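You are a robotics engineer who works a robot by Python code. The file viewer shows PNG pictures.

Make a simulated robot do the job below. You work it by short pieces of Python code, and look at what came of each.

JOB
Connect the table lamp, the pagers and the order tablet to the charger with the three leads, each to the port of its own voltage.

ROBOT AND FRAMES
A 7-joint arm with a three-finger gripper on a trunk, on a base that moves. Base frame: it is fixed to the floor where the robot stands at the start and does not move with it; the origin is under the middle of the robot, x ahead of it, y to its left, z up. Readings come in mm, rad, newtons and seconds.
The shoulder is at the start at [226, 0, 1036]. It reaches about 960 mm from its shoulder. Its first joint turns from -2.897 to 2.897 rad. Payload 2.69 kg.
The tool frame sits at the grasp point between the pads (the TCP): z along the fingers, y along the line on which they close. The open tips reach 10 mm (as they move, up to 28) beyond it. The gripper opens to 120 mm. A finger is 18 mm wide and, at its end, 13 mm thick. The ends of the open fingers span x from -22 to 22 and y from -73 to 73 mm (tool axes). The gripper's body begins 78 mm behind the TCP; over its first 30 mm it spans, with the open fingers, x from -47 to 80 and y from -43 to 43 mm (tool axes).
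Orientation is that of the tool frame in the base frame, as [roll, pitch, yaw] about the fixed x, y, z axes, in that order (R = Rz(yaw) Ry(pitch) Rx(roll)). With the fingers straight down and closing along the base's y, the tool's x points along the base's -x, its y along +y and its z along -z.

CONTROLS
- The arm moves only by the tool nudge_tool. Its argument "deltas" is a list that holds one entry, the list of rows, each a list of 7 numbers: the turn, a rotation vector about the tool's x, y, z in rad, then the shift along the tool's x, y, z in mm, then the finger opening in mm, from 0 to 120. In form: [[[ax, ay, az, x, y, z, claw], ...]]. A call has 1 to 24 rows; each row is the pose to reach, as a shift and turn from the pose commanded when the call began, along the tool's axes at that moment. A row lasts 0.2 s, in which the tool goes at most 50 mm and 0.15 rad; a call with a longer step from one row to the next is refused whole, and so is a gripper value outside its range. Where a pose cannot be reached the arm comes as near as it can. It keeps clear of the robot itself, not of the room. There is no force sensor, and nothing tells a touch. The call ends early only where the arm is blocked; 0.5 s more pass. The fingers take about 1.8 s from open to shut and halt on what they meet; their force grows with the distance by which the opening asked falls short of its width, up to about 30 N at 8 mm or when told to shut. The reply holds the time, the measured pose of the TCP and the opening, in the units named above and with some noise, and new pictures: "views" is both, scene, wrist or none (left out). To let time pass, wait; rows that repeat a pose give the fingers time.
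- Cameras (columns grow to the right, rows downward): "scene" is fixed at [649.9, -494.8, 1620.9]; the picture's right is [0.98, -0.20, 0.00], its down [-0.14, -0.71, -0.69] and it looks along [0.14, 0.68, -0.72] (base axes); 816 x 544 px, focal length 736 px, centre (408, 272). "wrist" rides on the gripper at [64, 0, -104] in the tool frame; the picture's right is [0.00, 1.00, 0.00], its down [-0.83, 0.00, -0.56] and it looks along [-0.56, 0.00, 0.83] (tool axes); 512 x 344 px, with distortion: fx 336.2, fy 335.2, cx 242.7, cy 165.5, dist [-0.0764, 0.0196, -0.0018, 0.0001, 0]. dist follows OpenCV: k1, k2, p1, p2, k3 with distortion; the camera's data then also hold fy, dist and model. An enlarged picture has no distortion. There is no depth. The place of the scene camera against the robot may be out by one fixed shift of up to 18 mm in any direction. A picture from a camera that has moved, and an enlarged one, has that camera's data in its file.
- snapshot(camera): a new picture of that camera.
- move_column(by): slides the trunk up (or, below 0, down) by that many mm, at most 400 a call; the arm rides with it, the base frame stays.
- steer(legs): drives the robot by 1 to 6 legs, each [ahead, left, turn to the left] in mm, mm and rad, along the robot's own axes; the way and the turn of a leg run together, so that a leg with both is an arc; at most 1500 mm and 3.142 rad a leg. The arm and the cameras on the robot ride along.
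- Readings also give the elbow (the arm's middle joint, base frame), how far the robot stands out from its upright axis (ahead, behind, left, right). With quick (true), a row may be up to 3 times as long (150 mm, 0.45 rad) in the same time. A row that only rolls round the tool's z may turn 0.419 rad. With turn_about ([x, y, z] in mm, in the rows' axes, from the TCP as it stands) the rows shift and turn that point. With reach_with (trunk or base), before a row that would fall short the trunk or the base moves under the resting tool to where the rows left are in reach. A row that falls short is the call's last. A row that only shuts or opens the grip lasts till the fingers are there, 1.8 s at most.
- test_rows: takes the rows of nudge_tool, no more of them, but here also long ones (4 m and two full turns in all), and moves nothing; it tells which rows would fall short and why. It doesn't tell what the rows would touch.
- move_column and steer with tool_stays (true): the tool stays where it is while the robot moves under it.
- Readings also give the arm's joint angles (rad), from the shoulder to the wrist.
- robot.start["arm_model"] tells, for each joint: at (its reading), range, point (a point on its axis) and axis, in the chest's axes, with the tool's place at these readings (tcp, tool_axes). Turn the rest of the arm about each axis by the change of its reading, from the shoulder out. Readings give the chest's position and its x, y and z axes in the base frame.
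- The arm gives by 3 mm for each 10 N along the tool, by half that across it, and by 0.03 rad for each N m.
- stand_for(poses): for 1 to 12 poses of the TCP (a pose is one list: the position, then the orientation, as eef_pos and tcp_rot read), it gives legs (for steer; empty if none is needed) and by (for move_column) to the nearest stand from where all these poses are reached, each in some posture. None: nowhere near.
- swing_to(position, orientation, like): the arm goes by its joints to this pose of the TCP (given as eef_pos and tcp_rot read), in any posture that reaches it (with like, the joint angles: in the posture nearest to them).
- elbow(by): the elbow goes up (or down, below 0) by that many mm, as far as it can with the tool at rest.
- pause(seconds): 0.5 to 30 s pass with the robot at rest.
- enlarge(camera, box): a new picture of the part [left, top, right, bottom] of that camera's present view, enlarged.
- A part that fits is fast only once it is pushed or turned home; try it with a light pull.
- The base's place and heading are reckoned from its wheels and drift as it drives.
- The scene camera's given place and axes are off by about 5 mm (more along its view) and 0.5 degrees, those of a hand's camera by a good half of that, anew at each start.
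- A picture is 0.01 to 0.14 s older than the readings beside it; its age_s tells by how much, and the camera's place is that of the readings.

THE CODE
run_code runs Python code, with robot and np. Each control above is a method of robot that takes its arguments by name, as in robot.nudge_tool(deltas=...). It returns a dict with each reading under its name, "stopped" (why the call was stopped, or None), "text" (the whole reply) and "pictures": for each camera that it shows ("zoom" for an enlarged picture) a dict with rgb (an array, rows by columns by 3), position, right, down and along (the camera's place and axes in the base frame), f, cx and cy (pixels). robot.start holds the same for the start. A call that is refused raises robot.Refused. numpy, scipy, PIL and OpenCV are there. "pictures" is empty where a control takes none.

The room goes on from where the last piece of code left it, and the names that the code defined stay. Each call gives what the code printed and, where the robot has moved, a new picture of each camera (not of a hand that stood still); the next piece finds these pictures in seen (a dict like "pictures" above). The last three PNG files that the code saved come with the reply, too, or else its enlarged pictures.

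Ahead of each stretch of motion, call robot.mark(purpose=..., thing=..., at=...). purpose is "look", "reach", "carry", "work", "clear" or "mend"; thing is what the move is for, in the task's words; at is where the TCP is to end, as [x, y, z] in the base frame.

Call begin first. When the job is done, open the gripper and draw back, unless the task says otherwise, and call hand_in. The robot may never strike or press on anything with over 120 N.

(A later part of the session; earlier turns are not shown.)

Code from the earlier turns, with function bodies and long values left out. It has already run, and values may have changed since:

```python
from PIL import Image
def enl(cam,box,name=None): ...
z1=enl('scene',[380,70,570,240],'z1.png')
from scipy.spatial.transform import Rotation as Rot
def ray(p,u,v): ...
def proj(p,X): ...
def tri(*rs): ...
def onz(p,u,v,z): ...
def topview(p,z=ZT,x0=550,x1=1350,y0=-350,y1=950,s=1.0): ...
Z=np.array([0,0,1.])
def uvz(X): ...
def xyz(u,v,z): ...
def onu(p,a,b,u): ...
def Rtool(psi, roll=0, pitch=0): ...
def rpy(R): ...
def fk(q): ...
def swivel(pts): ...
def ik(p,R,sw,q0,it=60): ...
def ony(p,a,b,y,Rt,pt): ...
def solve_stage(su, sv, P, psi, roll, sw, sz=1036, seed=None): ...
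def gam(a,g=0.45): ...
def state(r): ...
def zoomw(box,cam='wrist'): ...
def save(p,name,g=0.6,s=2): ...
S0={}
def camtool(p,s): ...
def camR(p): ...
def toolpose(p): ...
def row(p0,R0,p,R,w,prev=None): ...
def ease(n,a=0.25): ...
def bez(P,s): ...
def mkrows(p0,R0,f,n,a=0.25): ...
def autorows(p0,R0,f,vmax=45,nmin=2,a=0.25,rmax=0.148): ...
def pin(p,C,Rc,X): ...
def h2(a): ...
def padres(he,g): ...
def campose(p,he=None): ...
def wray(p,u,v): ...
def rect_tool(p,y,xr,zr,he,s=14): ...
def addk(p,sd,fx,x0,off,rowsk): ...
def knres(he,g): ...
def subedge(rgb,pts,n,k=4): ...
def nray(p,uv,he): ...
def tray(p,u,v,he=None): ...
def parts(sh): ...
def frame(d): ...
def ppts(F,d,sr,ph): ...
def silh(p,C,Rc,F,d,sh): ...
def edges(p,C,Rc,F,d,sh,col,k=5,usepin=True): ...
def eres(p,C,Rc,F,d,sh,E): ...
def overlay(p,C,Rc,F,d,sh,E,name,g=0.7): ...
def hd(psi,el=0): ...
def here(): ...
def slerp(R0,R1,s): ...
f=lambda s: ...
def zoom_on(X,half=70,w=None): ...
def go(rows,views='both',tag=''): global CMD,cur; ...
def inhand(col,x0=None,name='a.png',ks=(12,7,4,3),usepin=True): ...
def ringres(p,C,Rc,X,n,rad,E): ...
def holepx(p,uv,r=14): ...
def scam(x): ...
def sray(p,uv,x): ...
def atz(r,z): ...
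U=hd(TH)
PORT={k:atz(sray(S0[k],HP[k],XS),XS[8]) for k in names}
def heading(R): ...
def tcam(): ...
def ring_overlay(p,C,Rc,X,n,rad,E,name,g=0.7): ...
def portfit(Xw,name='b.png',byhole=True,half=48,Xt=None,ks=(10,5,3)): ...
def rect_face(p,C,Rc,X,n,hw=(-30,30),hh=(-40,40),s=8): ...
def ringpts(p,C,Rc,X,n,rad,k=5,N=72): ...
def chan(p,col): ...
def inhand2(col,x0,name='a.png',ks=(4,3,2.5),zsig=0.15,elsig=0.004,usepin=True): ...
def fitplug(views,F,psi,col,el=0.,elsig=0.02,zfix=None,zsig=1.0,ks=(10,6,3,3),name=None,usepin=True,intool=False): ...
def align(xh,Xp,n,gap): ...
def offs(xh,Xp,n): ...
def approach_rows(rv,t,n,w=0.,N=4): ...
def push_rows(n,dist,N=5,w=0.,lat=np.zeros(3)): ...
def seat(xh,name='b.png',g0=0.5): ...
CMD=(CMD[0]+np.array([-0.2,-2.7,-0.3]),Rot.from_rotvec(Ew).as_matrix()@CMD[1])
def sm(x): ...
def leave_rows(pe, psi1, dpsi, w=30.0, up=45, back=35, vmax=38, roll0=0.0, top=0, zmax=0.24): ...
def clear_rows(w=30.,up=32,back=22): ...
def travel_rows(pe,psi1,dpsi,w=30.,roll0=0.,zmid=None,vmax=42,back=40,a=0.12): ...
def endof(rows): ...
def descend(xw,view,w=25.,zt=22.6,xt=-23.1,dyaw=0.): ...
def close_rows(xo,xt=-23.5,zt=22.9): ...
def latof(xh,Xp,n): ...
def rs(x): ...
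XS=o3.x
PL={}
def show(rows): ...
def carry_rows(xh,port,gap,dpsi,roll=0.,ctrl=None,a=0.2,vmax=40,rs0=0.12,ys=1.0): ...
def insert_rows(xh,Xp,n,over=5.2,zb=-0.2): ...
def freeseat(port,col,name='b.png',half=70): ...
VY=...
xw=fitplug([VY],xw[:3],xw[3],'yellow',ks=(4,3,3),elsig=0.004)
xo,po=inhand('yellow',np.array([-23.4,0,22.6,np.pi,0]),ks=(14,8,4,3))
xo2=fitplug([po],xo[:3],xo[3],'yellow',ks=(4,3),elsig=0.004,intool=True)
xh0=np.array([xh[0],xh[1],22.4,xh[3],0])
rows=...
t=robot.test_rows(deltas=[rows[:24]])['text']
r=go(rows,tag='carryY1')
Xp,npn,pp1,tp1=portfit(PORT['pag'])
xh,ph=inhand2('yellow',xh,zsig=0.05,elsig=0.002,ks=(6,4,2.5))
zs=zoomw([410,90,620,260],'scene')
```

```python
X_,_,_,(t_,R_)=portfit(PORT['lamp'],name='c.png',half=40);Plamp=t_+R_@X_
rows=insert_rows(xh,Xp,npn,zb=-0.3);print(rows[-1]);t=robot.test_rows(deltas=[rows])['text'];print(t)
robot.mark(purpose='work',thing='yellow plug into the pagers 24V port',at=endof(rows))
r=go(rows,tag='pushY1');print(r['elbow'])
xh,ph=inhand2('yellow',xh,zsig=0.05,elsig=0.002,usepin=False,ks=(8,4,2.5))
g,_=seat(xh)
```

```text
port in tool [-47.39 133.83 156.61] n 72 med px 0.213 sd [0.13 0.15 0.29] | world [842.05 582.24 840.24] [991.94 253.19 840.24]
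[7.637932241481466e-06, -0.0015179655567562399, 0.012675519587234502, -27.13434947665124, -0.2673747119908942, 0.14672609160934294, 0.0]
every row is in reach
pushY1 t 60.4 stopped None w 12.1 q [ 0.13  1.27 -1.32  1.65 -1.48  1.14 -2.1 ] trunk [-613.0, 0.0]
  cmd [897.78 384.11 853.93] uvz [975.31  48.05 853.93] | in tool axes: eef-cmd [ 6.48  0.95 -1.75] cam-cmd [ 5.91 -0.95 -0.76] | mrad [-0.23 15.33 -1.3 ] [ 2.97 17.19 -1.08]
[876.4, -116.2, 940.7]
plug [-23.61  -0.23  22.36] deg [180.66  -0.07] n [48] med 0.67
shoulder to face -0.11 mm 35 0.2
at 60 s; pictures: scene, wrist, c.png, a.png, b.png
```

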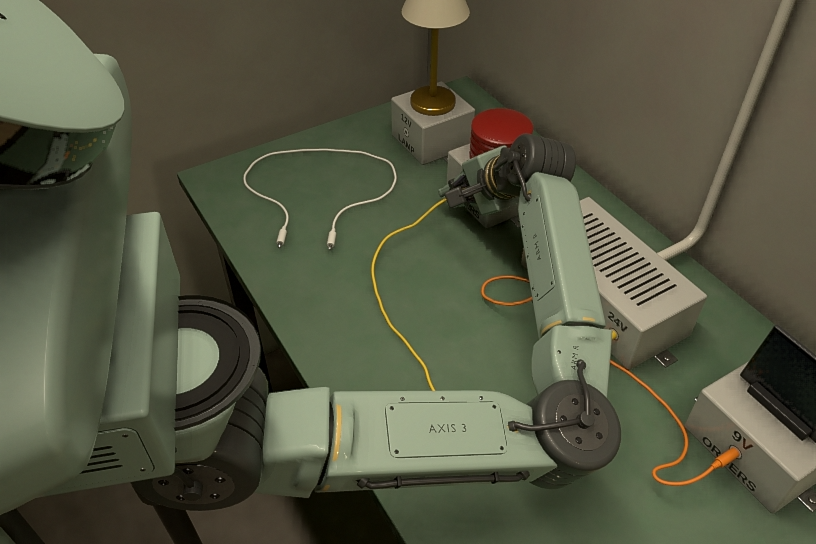

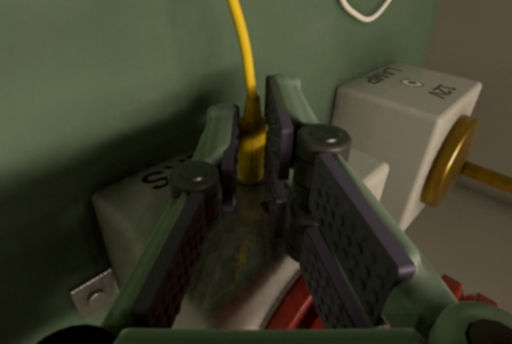

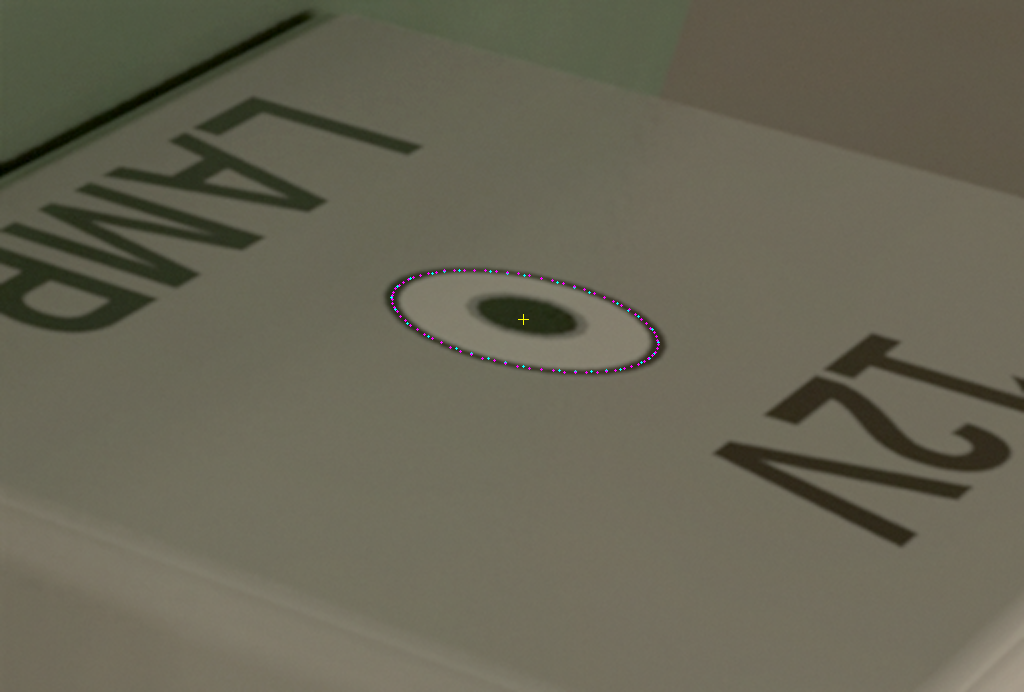

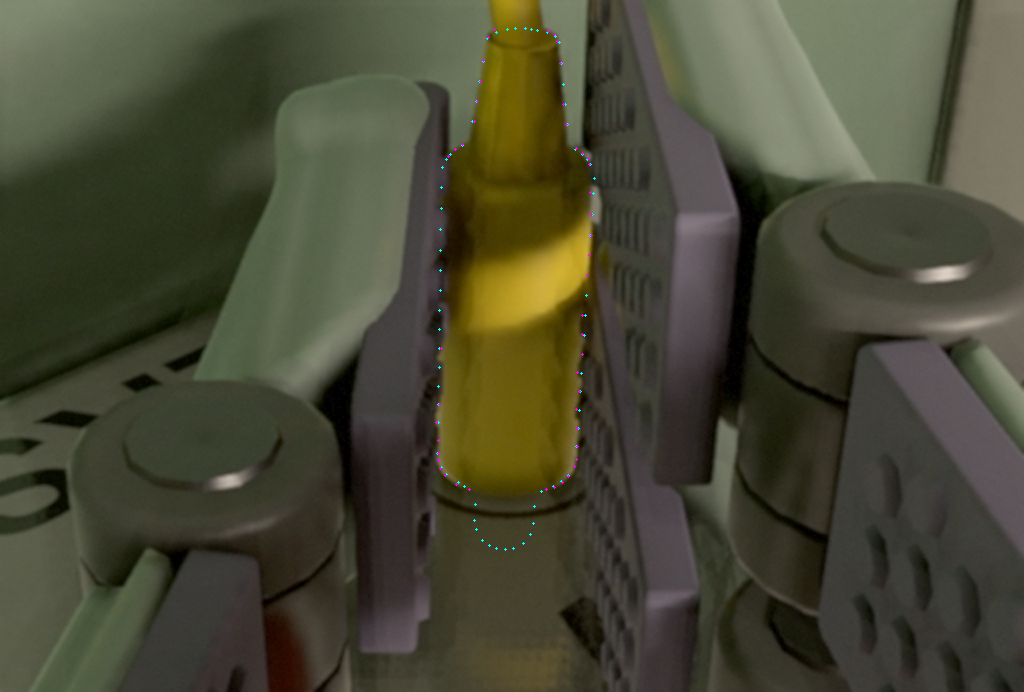

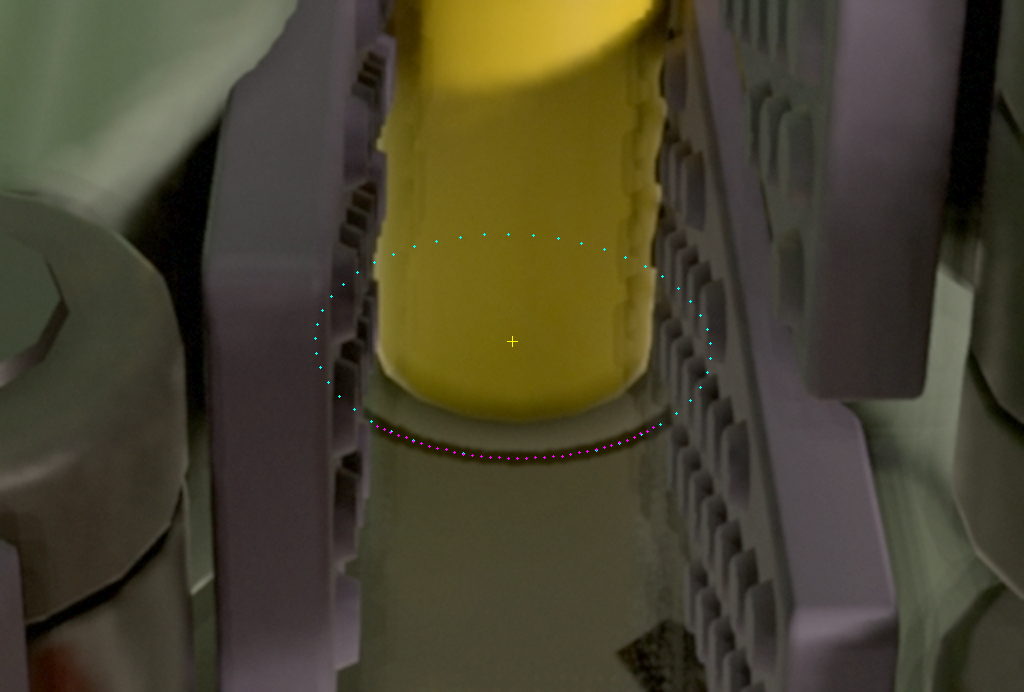

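```python
rows=push_rows(npn,-6.6,N=2)
robot.mark(purpose='work',thing='light pull on the yellow plug in the pagers',at=endof(rows))
r=go(rows,tag='pullY1')
xh,ph=inhand2('yellow',xh,zsig=0.05,elsig=0.002,usepin=False,ks=(8,4,2.5),name=None)
g,_=seat(xh)
```

```text
pullY1 t 61.5 stopped None w 12.1 q [ 0.14  1.27 -1.33  1.67 -1.49  1.13 -2.08] trunk [-613.0, 0.0]
  cmd [891.56 381.9  853.98] uvz [968.72  48.13 853.98] | in tool axes: eef-cmd [ 0.22  0.76 -1.39] cam-cmd [-1.27  0.14 -0.5 ] | mrad [ 0.79  1.9  -0.6 ] [0.79 1.95 0.19]
plug [-23.58  -0.24  22.35] deg [180.69  -0.1 ] n [46] med 0.78
shoulder to face 0.00 mm 35 0.2
at 62 s; pictures: scene, wrist, b.png
```

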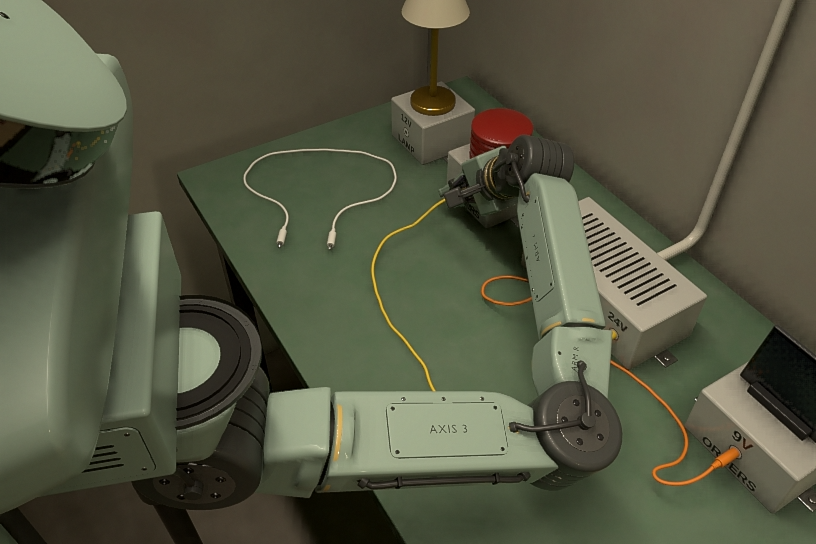

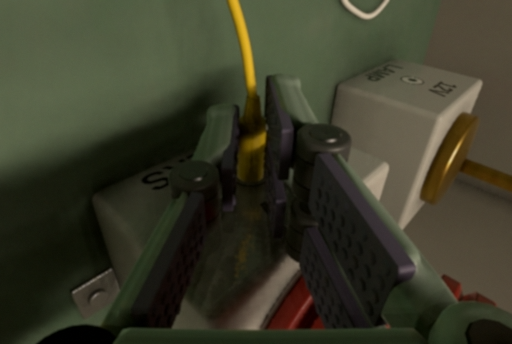

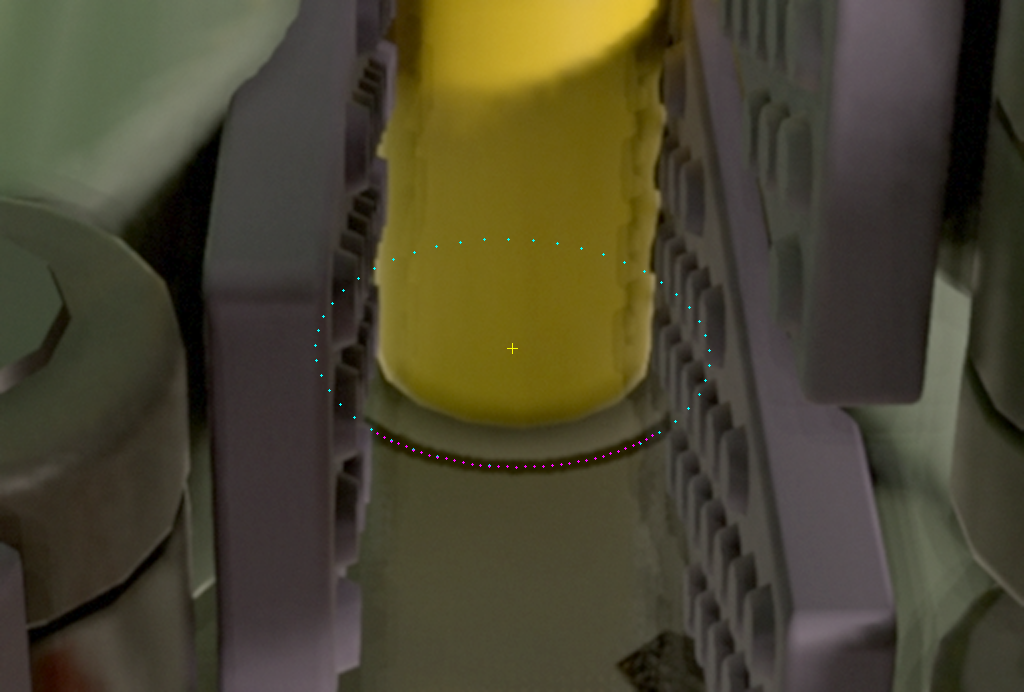

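```python
rows=clear_rows()
robot.mark(purpose='clear',thing='yellow plug in the pagers',at=endof(rows))
r=go(rows,tag='clearY1')
_=freeseat(xyz(993.3,63.5,839.3),'yellow','b.png')
x=PL['W2'];pe=x[:3]-23.6*hd(x[3]);pe[2]=855
rows=travel_rows(pe,x[3],-2.0,a=0.2,zmid=915,back=70,roll0=np.radians(45));show(rows);t=robot.test_rows(deltas=[rows])['text'];print(len(rows),t)
if t.startswith('every'):
    robot.mark(purpose='reach',thing='white lead, first plug',at=endof(rows))
    r=go(rows,tag='hoverW2');print(r['elbow'])
    VW=zoom_on(x[:3]-14*hd(x[3]),78);xw=fitplug([VW],x[:3],x[3],'white',ks=(25,14,6,3,3),name='a.png',elsig=0.004)
```

```text
clearY1 t 63.8 stopped None w 30.6 q [ 0.21  1.29 -1.32  1.78 -1.48  1.15 -2.03] trunk [-613.0, 0.0]
  cmd [878.75 353.02 876.61] uvz [946.67  25.51 876.61] | in tool axes: eef-cmd [0.23 1.23 0.53] cam-cmd [0.6  0.17 0.36] | mrad [ 0.79  1.9  -0.6 ] [-0.53  0.51  0.92]
plug [908.94 405.26 838.  ] deg [19.37  0.55] n [63] med 0.34
free seat: ring minus shoulder (u,v,z) [-0.03 -0.12 -0.  ] 107
[[943. 936. 925. 911. 896. 882. 868. 854. 840. 827. 815. 805. 795. 787. 781. 776. 774. 773. 773.]
 [ 26.  26.  28.  32.  37.  43.  51.  59.  67.  75.  83.  91.  99. 105. 110. 114. 116. 116. 116.]
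 [879. 882. 887. 892. 896. 900. 902. 903. 903. 902. 900. 897. 892. 886. 880. 871. 864. 858. 855.]]
19 every row is in reach
hoverW2 t 68.0 stopped None w 30.6 q [-0.37  1.6  -1.45  1.77 -1.51  1.68  0.81] trunk [-613.0, 0.0]
  cmd [684.41 377.97 855.  ] uvz [773.12 116.47 855.  ] | in tool axes: eef-cmd [-0.29 -0.04 -0.7 ] cam-cmd [ 0.58 -1.35 -2.31] | mrad [ 3.59 -2.01 -5.77] [ 3.47 -3.17 -5.38]
[846.3, 61.1, 1050.2]
plug [678.26 354.63 806.75] deg [-103.72    0.1 ] n [76] med 0.44
at 68 s; pictures: scene, wrist, b.png, a.png
```

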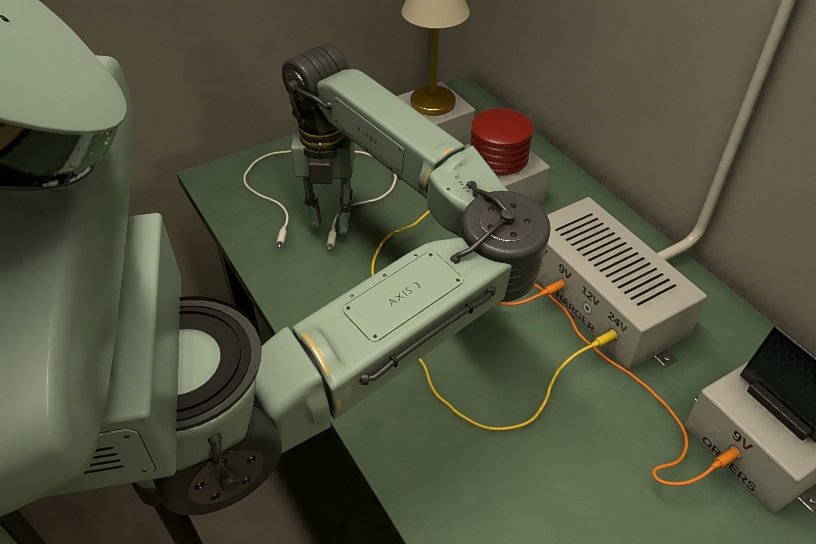

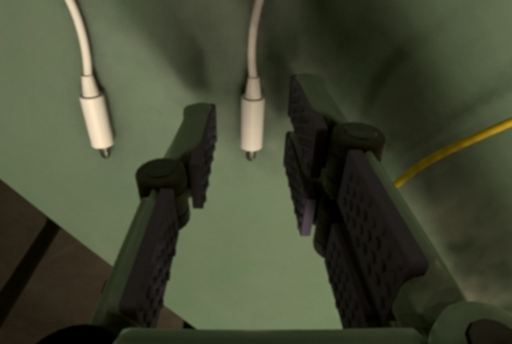

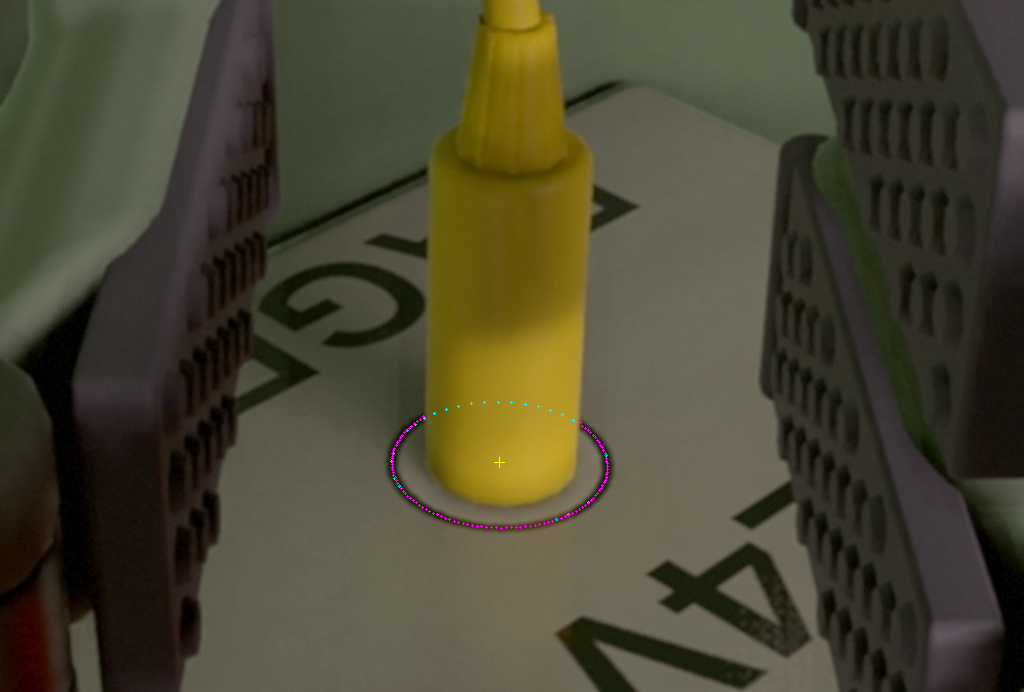

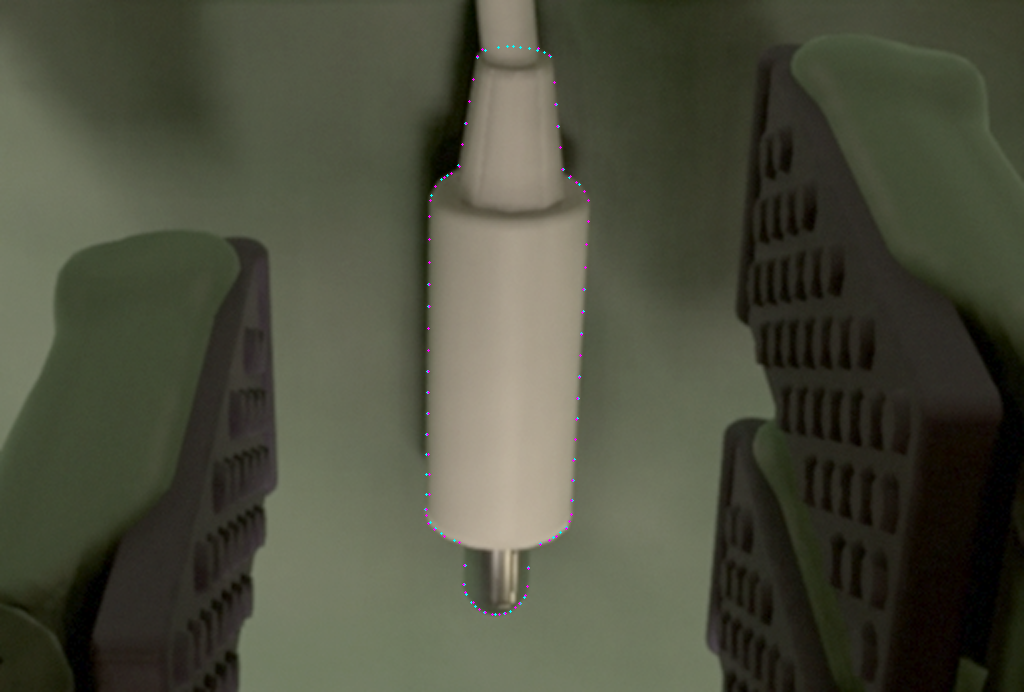

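```python
rows=descend(xw,VW,xt=-24.1,zt=22.2);print(rows[-1])
robot.mark(purpose='reach',thing='white lead, first plug',at=endof(rows))
r=go(rows,tag='downW2')
xo,po=inhand('white',np.array([-23.4,0,22.6,np.pi,0]),ks=(14,8,4,3))
xo2=fitplug([po],xo[:3],xo[3],'white',ks=(4,3),elsig=0.004,intool=True)
```

```text
plug in tool [-24.56   0.88  50.63]
[-0.003523672076698076, 0.002595565087475004, 0.008268114408872061, -0.5163155108447555, 0.996817554024866, 28.369998549159867, 25.0]
downW2 t 69.0 stopped None w 25.4 q [-0.37  1.57 -1.5   1.78 -1.55  1.64  0.82] trunk [-613.0, 0.0]
  cmd [685.26 377.24 826.63] uvz [773.66 115.48 826.63] | in tool axes: eef-cmd [ 1.04 -1.45  0.03] cam-cmd [ 0.91 -2.84 -2.1 ] | mrad [ 5.1  -6.61 -3.04] [ 6.7  -7.57 -5.45]
plug [-24.26   0.48  22.64] deg [179.97   0.58] n [77] med 0.44
plug [-24.42   0.48  22.82] deg [180.01   0.09] n [75] med 0.44
at 69 s; pictures: scene, wrist, a.png
```

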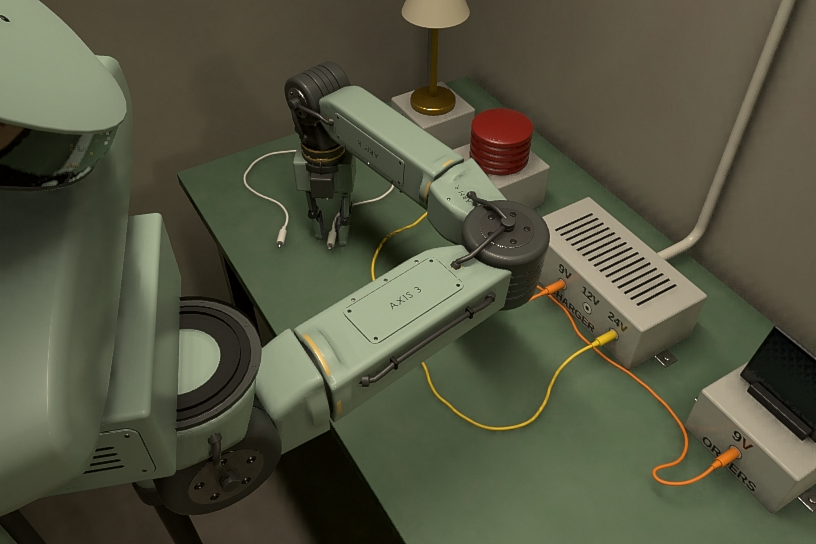

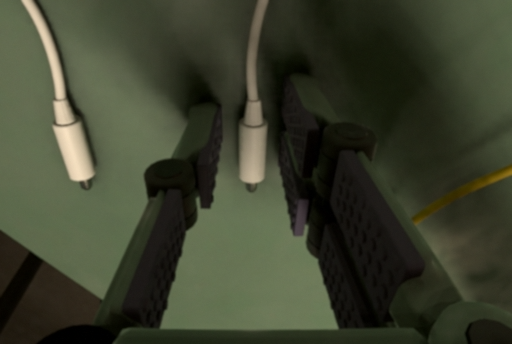

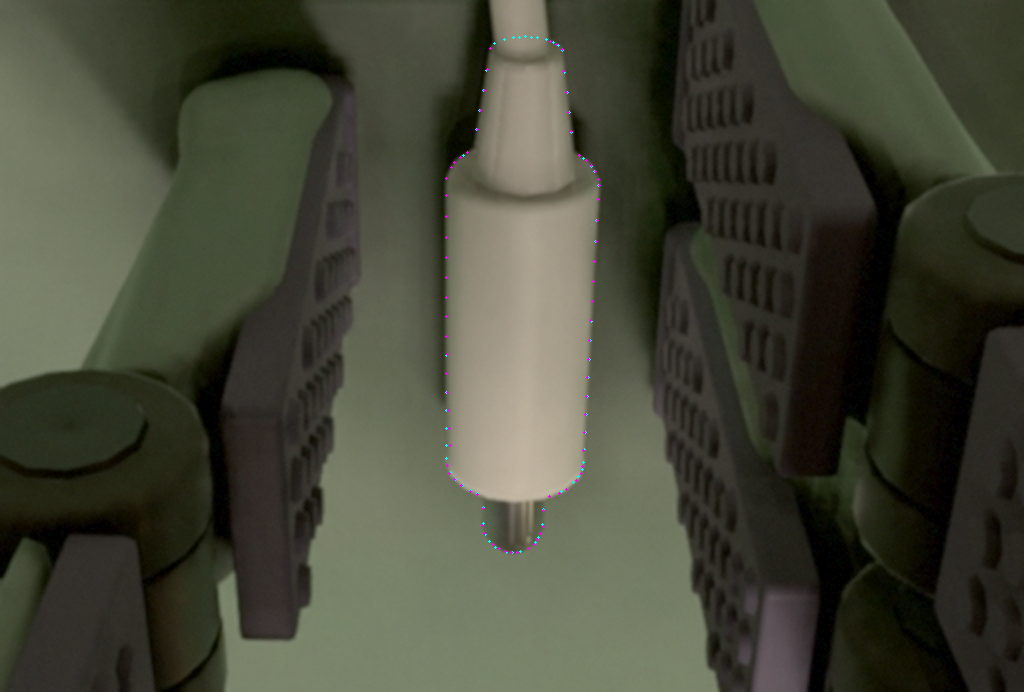

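```python
rows=close_rows(xo2,xt=-23.6,zt=22.8);print(rows)
robot.mark(purpose='reach',thing='white lead, first plug',at=endof(rows))
r=go(rows,tag='closeW2')
xh,_=inhand('white',np.array([-23.6,0,22.5,np.pi,0]),ks=(12,7,4,3),name=None)
xh0=np.array([xh[0],xh[1],22.4,xh[3],0]);xh,_=inhand2('white',xh0,zsig=0.15,elsig=0.003)
PORT['lamp']=xyz(992.6,253.0,839.7)
rows,pe=carry_rows(xh,PORT['lamp']+Z*-1.8,13,2.0,roll=np.radians(35),ctrl=lambda p0,pe:[p0+Z*70,pe-U*110+Z*25],a=0.2,ys=1.08,rs0=0.1,vmax=35);show(rows)
lampax=uvz(atz(sray(z1,(275,78),XS),800.4+80+14));print('lamp axis',lampax)
W=[]
for r_ in rows:
    R=CMD[1]@Rot.from_rotvec(r_[:3]).as_matrix();p=CMD[0]+CMD[1]@np.array(r_[3:6]);W.append(uvz(p-235*R[:,2]))
W=np.array(W);print(np.round(W.T));print('wrist to lamp axis',np.round(np.linalg.norm(W[:,:2]-lampax[:2],axis=1)))
t=robot.test_rows(deltas=[rows[:24]])['text'];print(len(rows),t)
```

```text
[[0, 0, 0, -0.8151510009412135, 0.47656303139111655, 0.0185569777089718, 20.0], [0, 0, 0, -0.8151510009412135, 0.47656303139111655, 0.0185569777089718, 0.0]]
closeW2 t 70.1 stopped None w 12.2 q [-0.36  1.57 -1.5   1.78 -1.55  1.64  0.82] trunk [-613.0, 0.0]
  cmd [685.52 376.33 826.61] uvz [773.59 114.54 826.61] | in tool axes: eef-cmd [ 0.16 -1.3  -0.99] cam-cmd [ 3.09 -2.32 -2.31] | mrad [ 5.1  -6.61 -3.04] [ 6.61 -6.02 -3.08]
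plug [-23.59  -0.27  21.67] deg [180.6    1.12] n [66] med 0.38
plug [-24.08  -0.23  22.33] deg [180.63   0.05] n [65] med 0.6
[[774. 774. 775. 777. 781. 785. 791. 797. 805. 814. 824. 834. 846. 859. 873. 887. 903. 919. 932. 941. 946.]
 [115. 115. 117. 121. 127. 134. 143. 152. 162. 172. 182. 193. 203. 212. 220. 228. 233. 237. 239. 240. 240.]
 [830. 835. 843. 851. 858. 864. 869. 873. 875. 877. 877. 877. 876. 874. 872. 869. 866. 862. 859. 857. 856.]]
lamp axis [1054.48  258.94  894.4 ]
[[ 773.  773.  774.  776.  775.  773.  770.  767.  765.  765.  768.  775.  787.  805.  827.  853.  883.  916.  932.  941.  946.]
 [ 115.  115.  117.  121.  127.  134.  140.  144.  145.  144.  141.  135.  129.  121.  114.  109.  105.  104.  105.  105.  105.]
 [1065. 1070. 1078. 1086. 1093. 1099. 1103. 1105. 1106. 1105. 1102. 1097. 1091. 1084. 1076. 1069. 1062. 1056. 1052. 1050. 1049.]]
wrist to lamp axis [317. 316. 314. 311. 309. 308. 308. 310. 311. 311. 310. 305. 297. 285. 270. 251. 230. 208. 197. 191. 188.]
21 every row is in reach
at 70 s; pictures: scene, wrist, a.png
```

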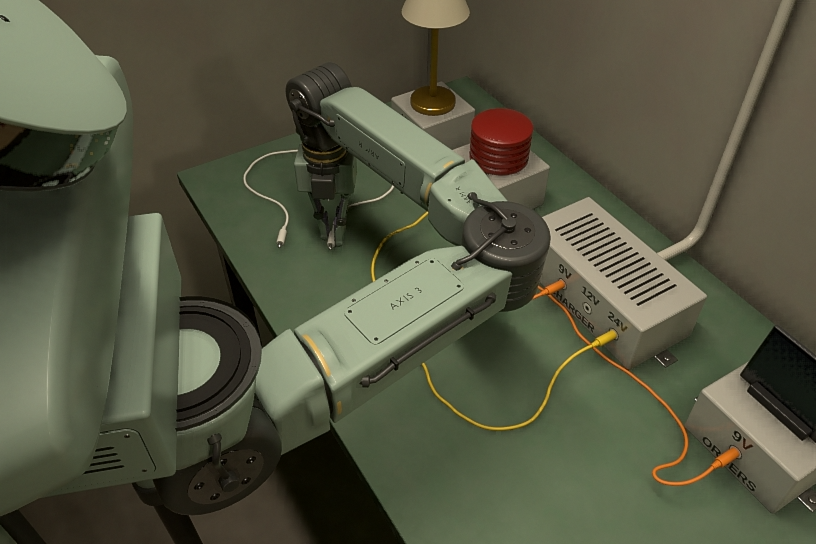

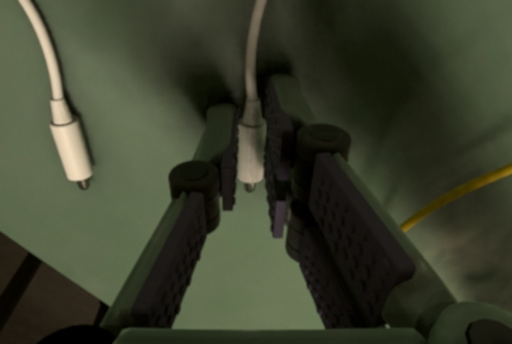

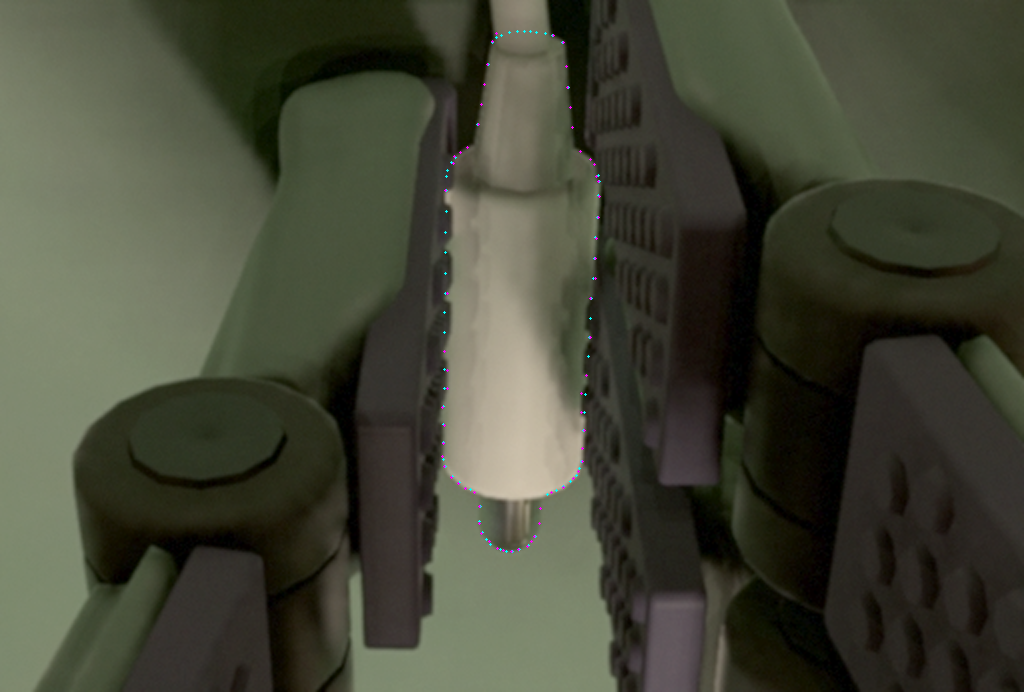

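```python
robot.mark(purpose='carry',thing='white lead to the table lamp 12V port',at=endof(rows))
r=go(rows,tag='carryW2');print(r['elbow'])
Xp,npn,pp1,tp1=portfit(PORT['lamp'])
xh,ph=inhand2('white',xh,zsig=0.05,elsig=0.002,ks=(6,4,2.5));gap=offs(xh,Xp,npn)
zs=zoomw([340,0,620,230],'scene');save(zs,'c.png',.8,1)
```

```text
carryW2 t 74.7 stopped None w 12.2 q [-0.41  1.45 -1.38  1.26 -1.56  1.13 -1.9 ] trunk [-613.0, 0.0]
  cmd [803.69 553.91 856.03] uvz [946.12 239.97 856.03] | in tool axes: eef-cmd [1.69 1.42 0.4 ] cam-cmd [ 0.97 -0.01 -0.38] | mrad [0.15 7.11 2.07] [-0.32  6.67  1.44]
[844.8, 69.0, 1001.0]
port in tool [-47.28  -0.12  20.76] n 72 med px 0.258 sd [0.08 0.01 0.09] | world [842.62 581.69 839.53] [992.28 252.48 839.53]
plug [-24.04  -0.36  22.33] deg [181.15   0.05] n [34] med 0.82
gap 13.84 port minus pin (y,z) [ 0.7  -1.48] angle err deg [-0.43 -0.03]
at 75 s; pictures: scene, wrist, b.png, a.png, c.png
```

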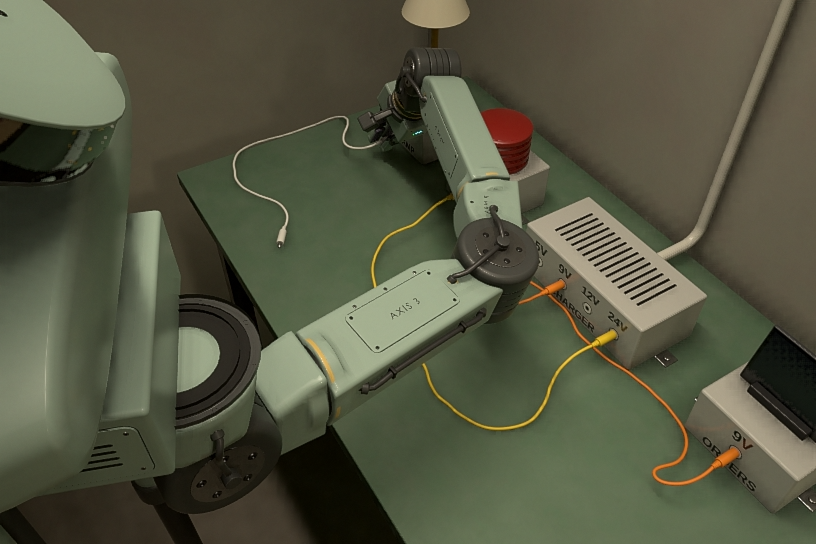

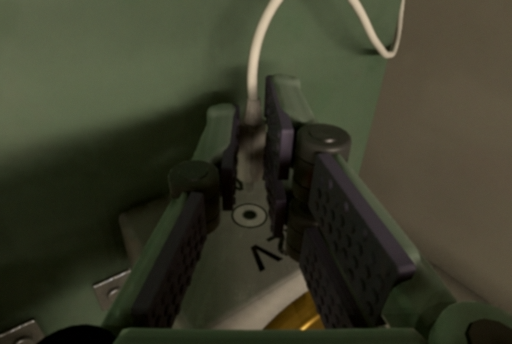

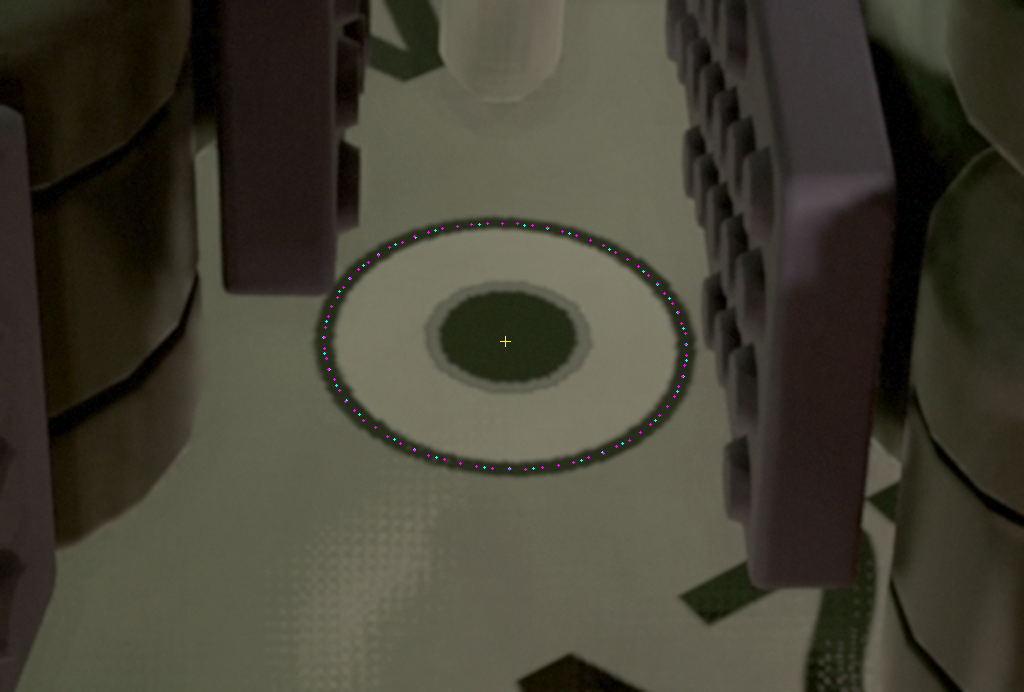

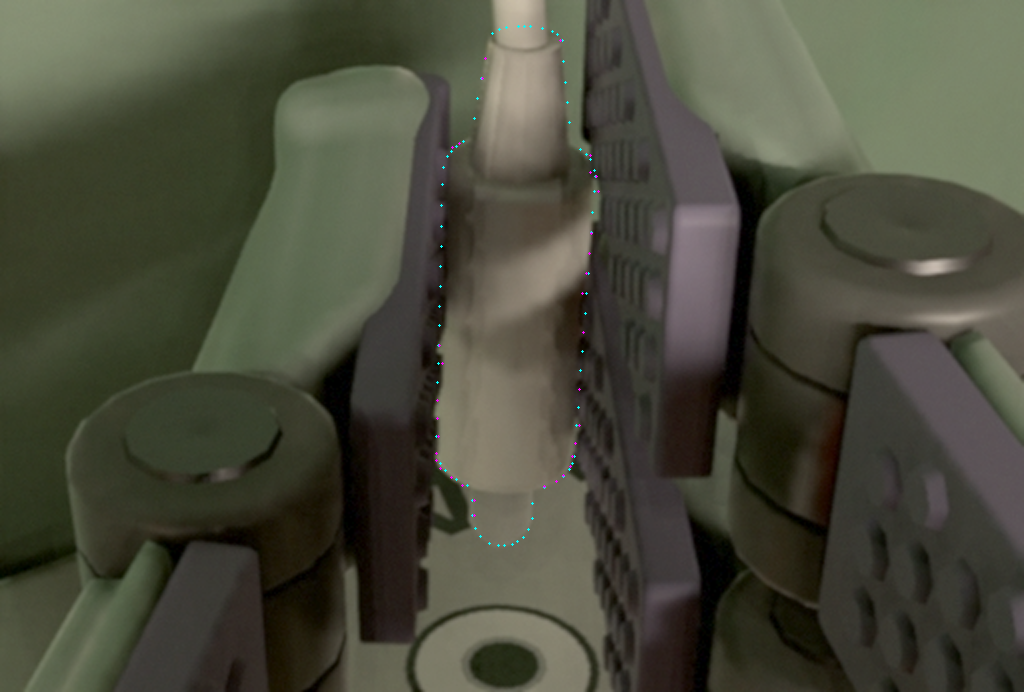

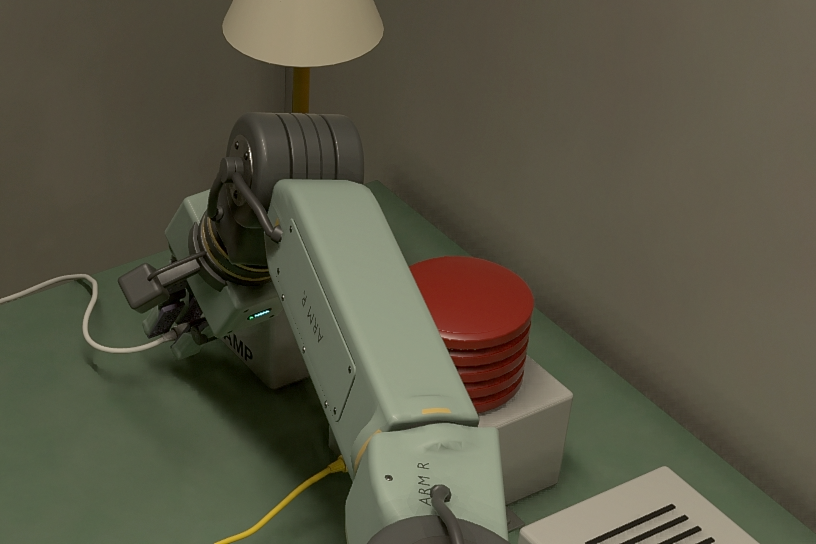

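```python
rows=insert_rows(xh,Xp,npn,zb=-0.1);print(rows[-1]);t=robot.test_rows(deltas=[rows])['text'];print(t)
robot.mark(purpose='work',thing='white plug into the table lamp 12V port',at=endof(rows))
r=go(rows,tag='pushW2');print(r['elbow'])
xh,ph=inhand2('white',xh,zsig=0.05,elsig=0.002,usepin=False,ks=(6,4,2.5))
g,_=seat(xh)
```

```text
[0.00014963510083444316, -0.007501806625136253, -0.0004898802669820268, -28.26642564186188, 0.1286187683741692, -1.5175908005871195, 0.0]
every row is in reach
pushW2 t 76.6 stopped None w 12.2 q [-0.44  1.46 -1.36  1.15 -1.53  1.14 -1.98] trunk [-613.0, 0.0]
  cmd [830.28 563.47 857.69] uvz [974.38 239.69 857.69] | in tool axes: eef-cmd [ 5.94  1.64 -0.34] cam-cmd [ 5.04 -0.94  0.67] | mrad [1.05 9.86 4.11] [-1.21  9.93  4.25]
[839.0, 79.1, 1007.6]
plug [-24.12  -0.5   22.33] deg [181.28   0.03] n [39] med 0.61
shoulder to face -0.14 mm 35 0.64
at 77 s; pictures: scene, wrist, a.png, b.png
```

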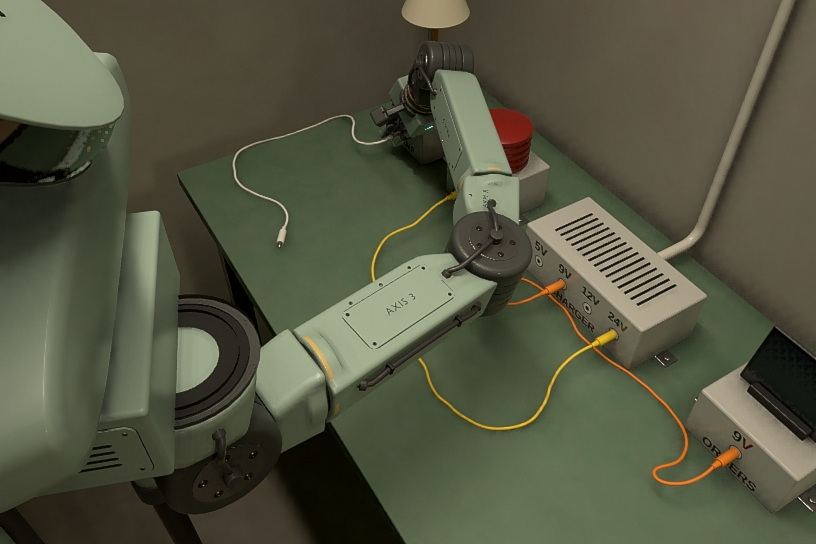

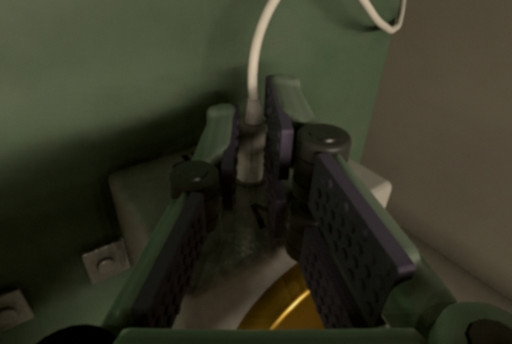

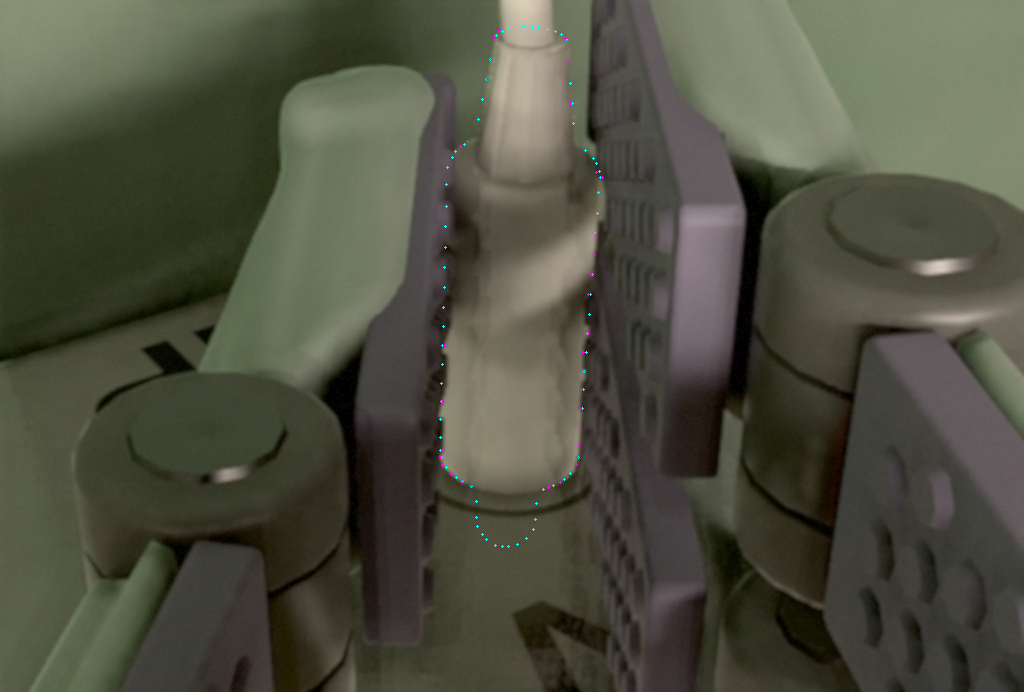

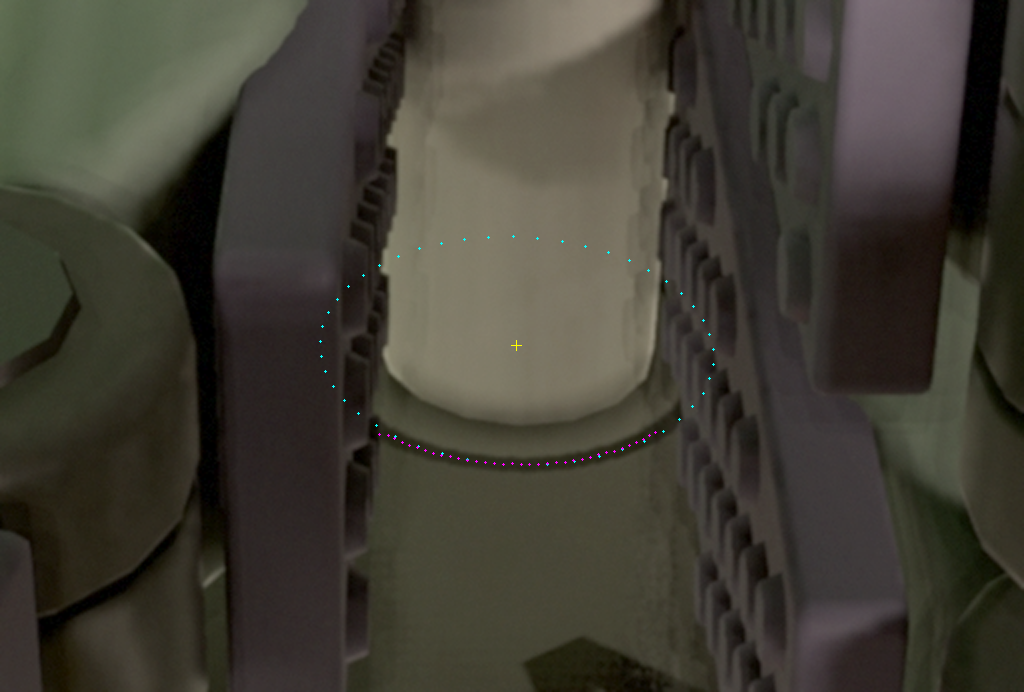

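```python
rows=push_rows(npn,-6.4,N=2)
robot.mark(purpose='work',thing='light pull on the white plug in the lamp',at=endof(rows))
r=go(rows,tag='pullW2')
xh,ph=inhand2('white',xh,zsig=0.05,elsig=0.002,usepin=False,ks=(6,4,2.5),name=None)
g,_=seat(xh)
zz=zoomw([227,202,335,274],'scene');Image.fromarray(np.hstack([S0['W1']['rgb'][:,200:620],zz['rgb'][:,200:620]])).save('c.png')
```

```text
pullW2 t 77.2 stopped None w 12.2 q [-0.43  1.46 -1.37  1.18 -1.54  1.13 -1.96] trunk [-613.0, 0.0]
  cmd [824.26 561.29 857.61] uvz [967.98 239.73 857.61] | in tool axes: eef-cmd [-0.13  1.3  -0.05] cam-cmd [-0.72 -1.48 -0.11] | mrad [-3.91  2.4   2.56] [-3.67 -1.22  1.45]
plug [-24.09  -0.47  22.32] deg [181.25   0.01] n [41] med 0.79
shoulder to face -0.06 mm 35 0.62
at 77 s; pictures: scene, wrist, b.png, c.png
```

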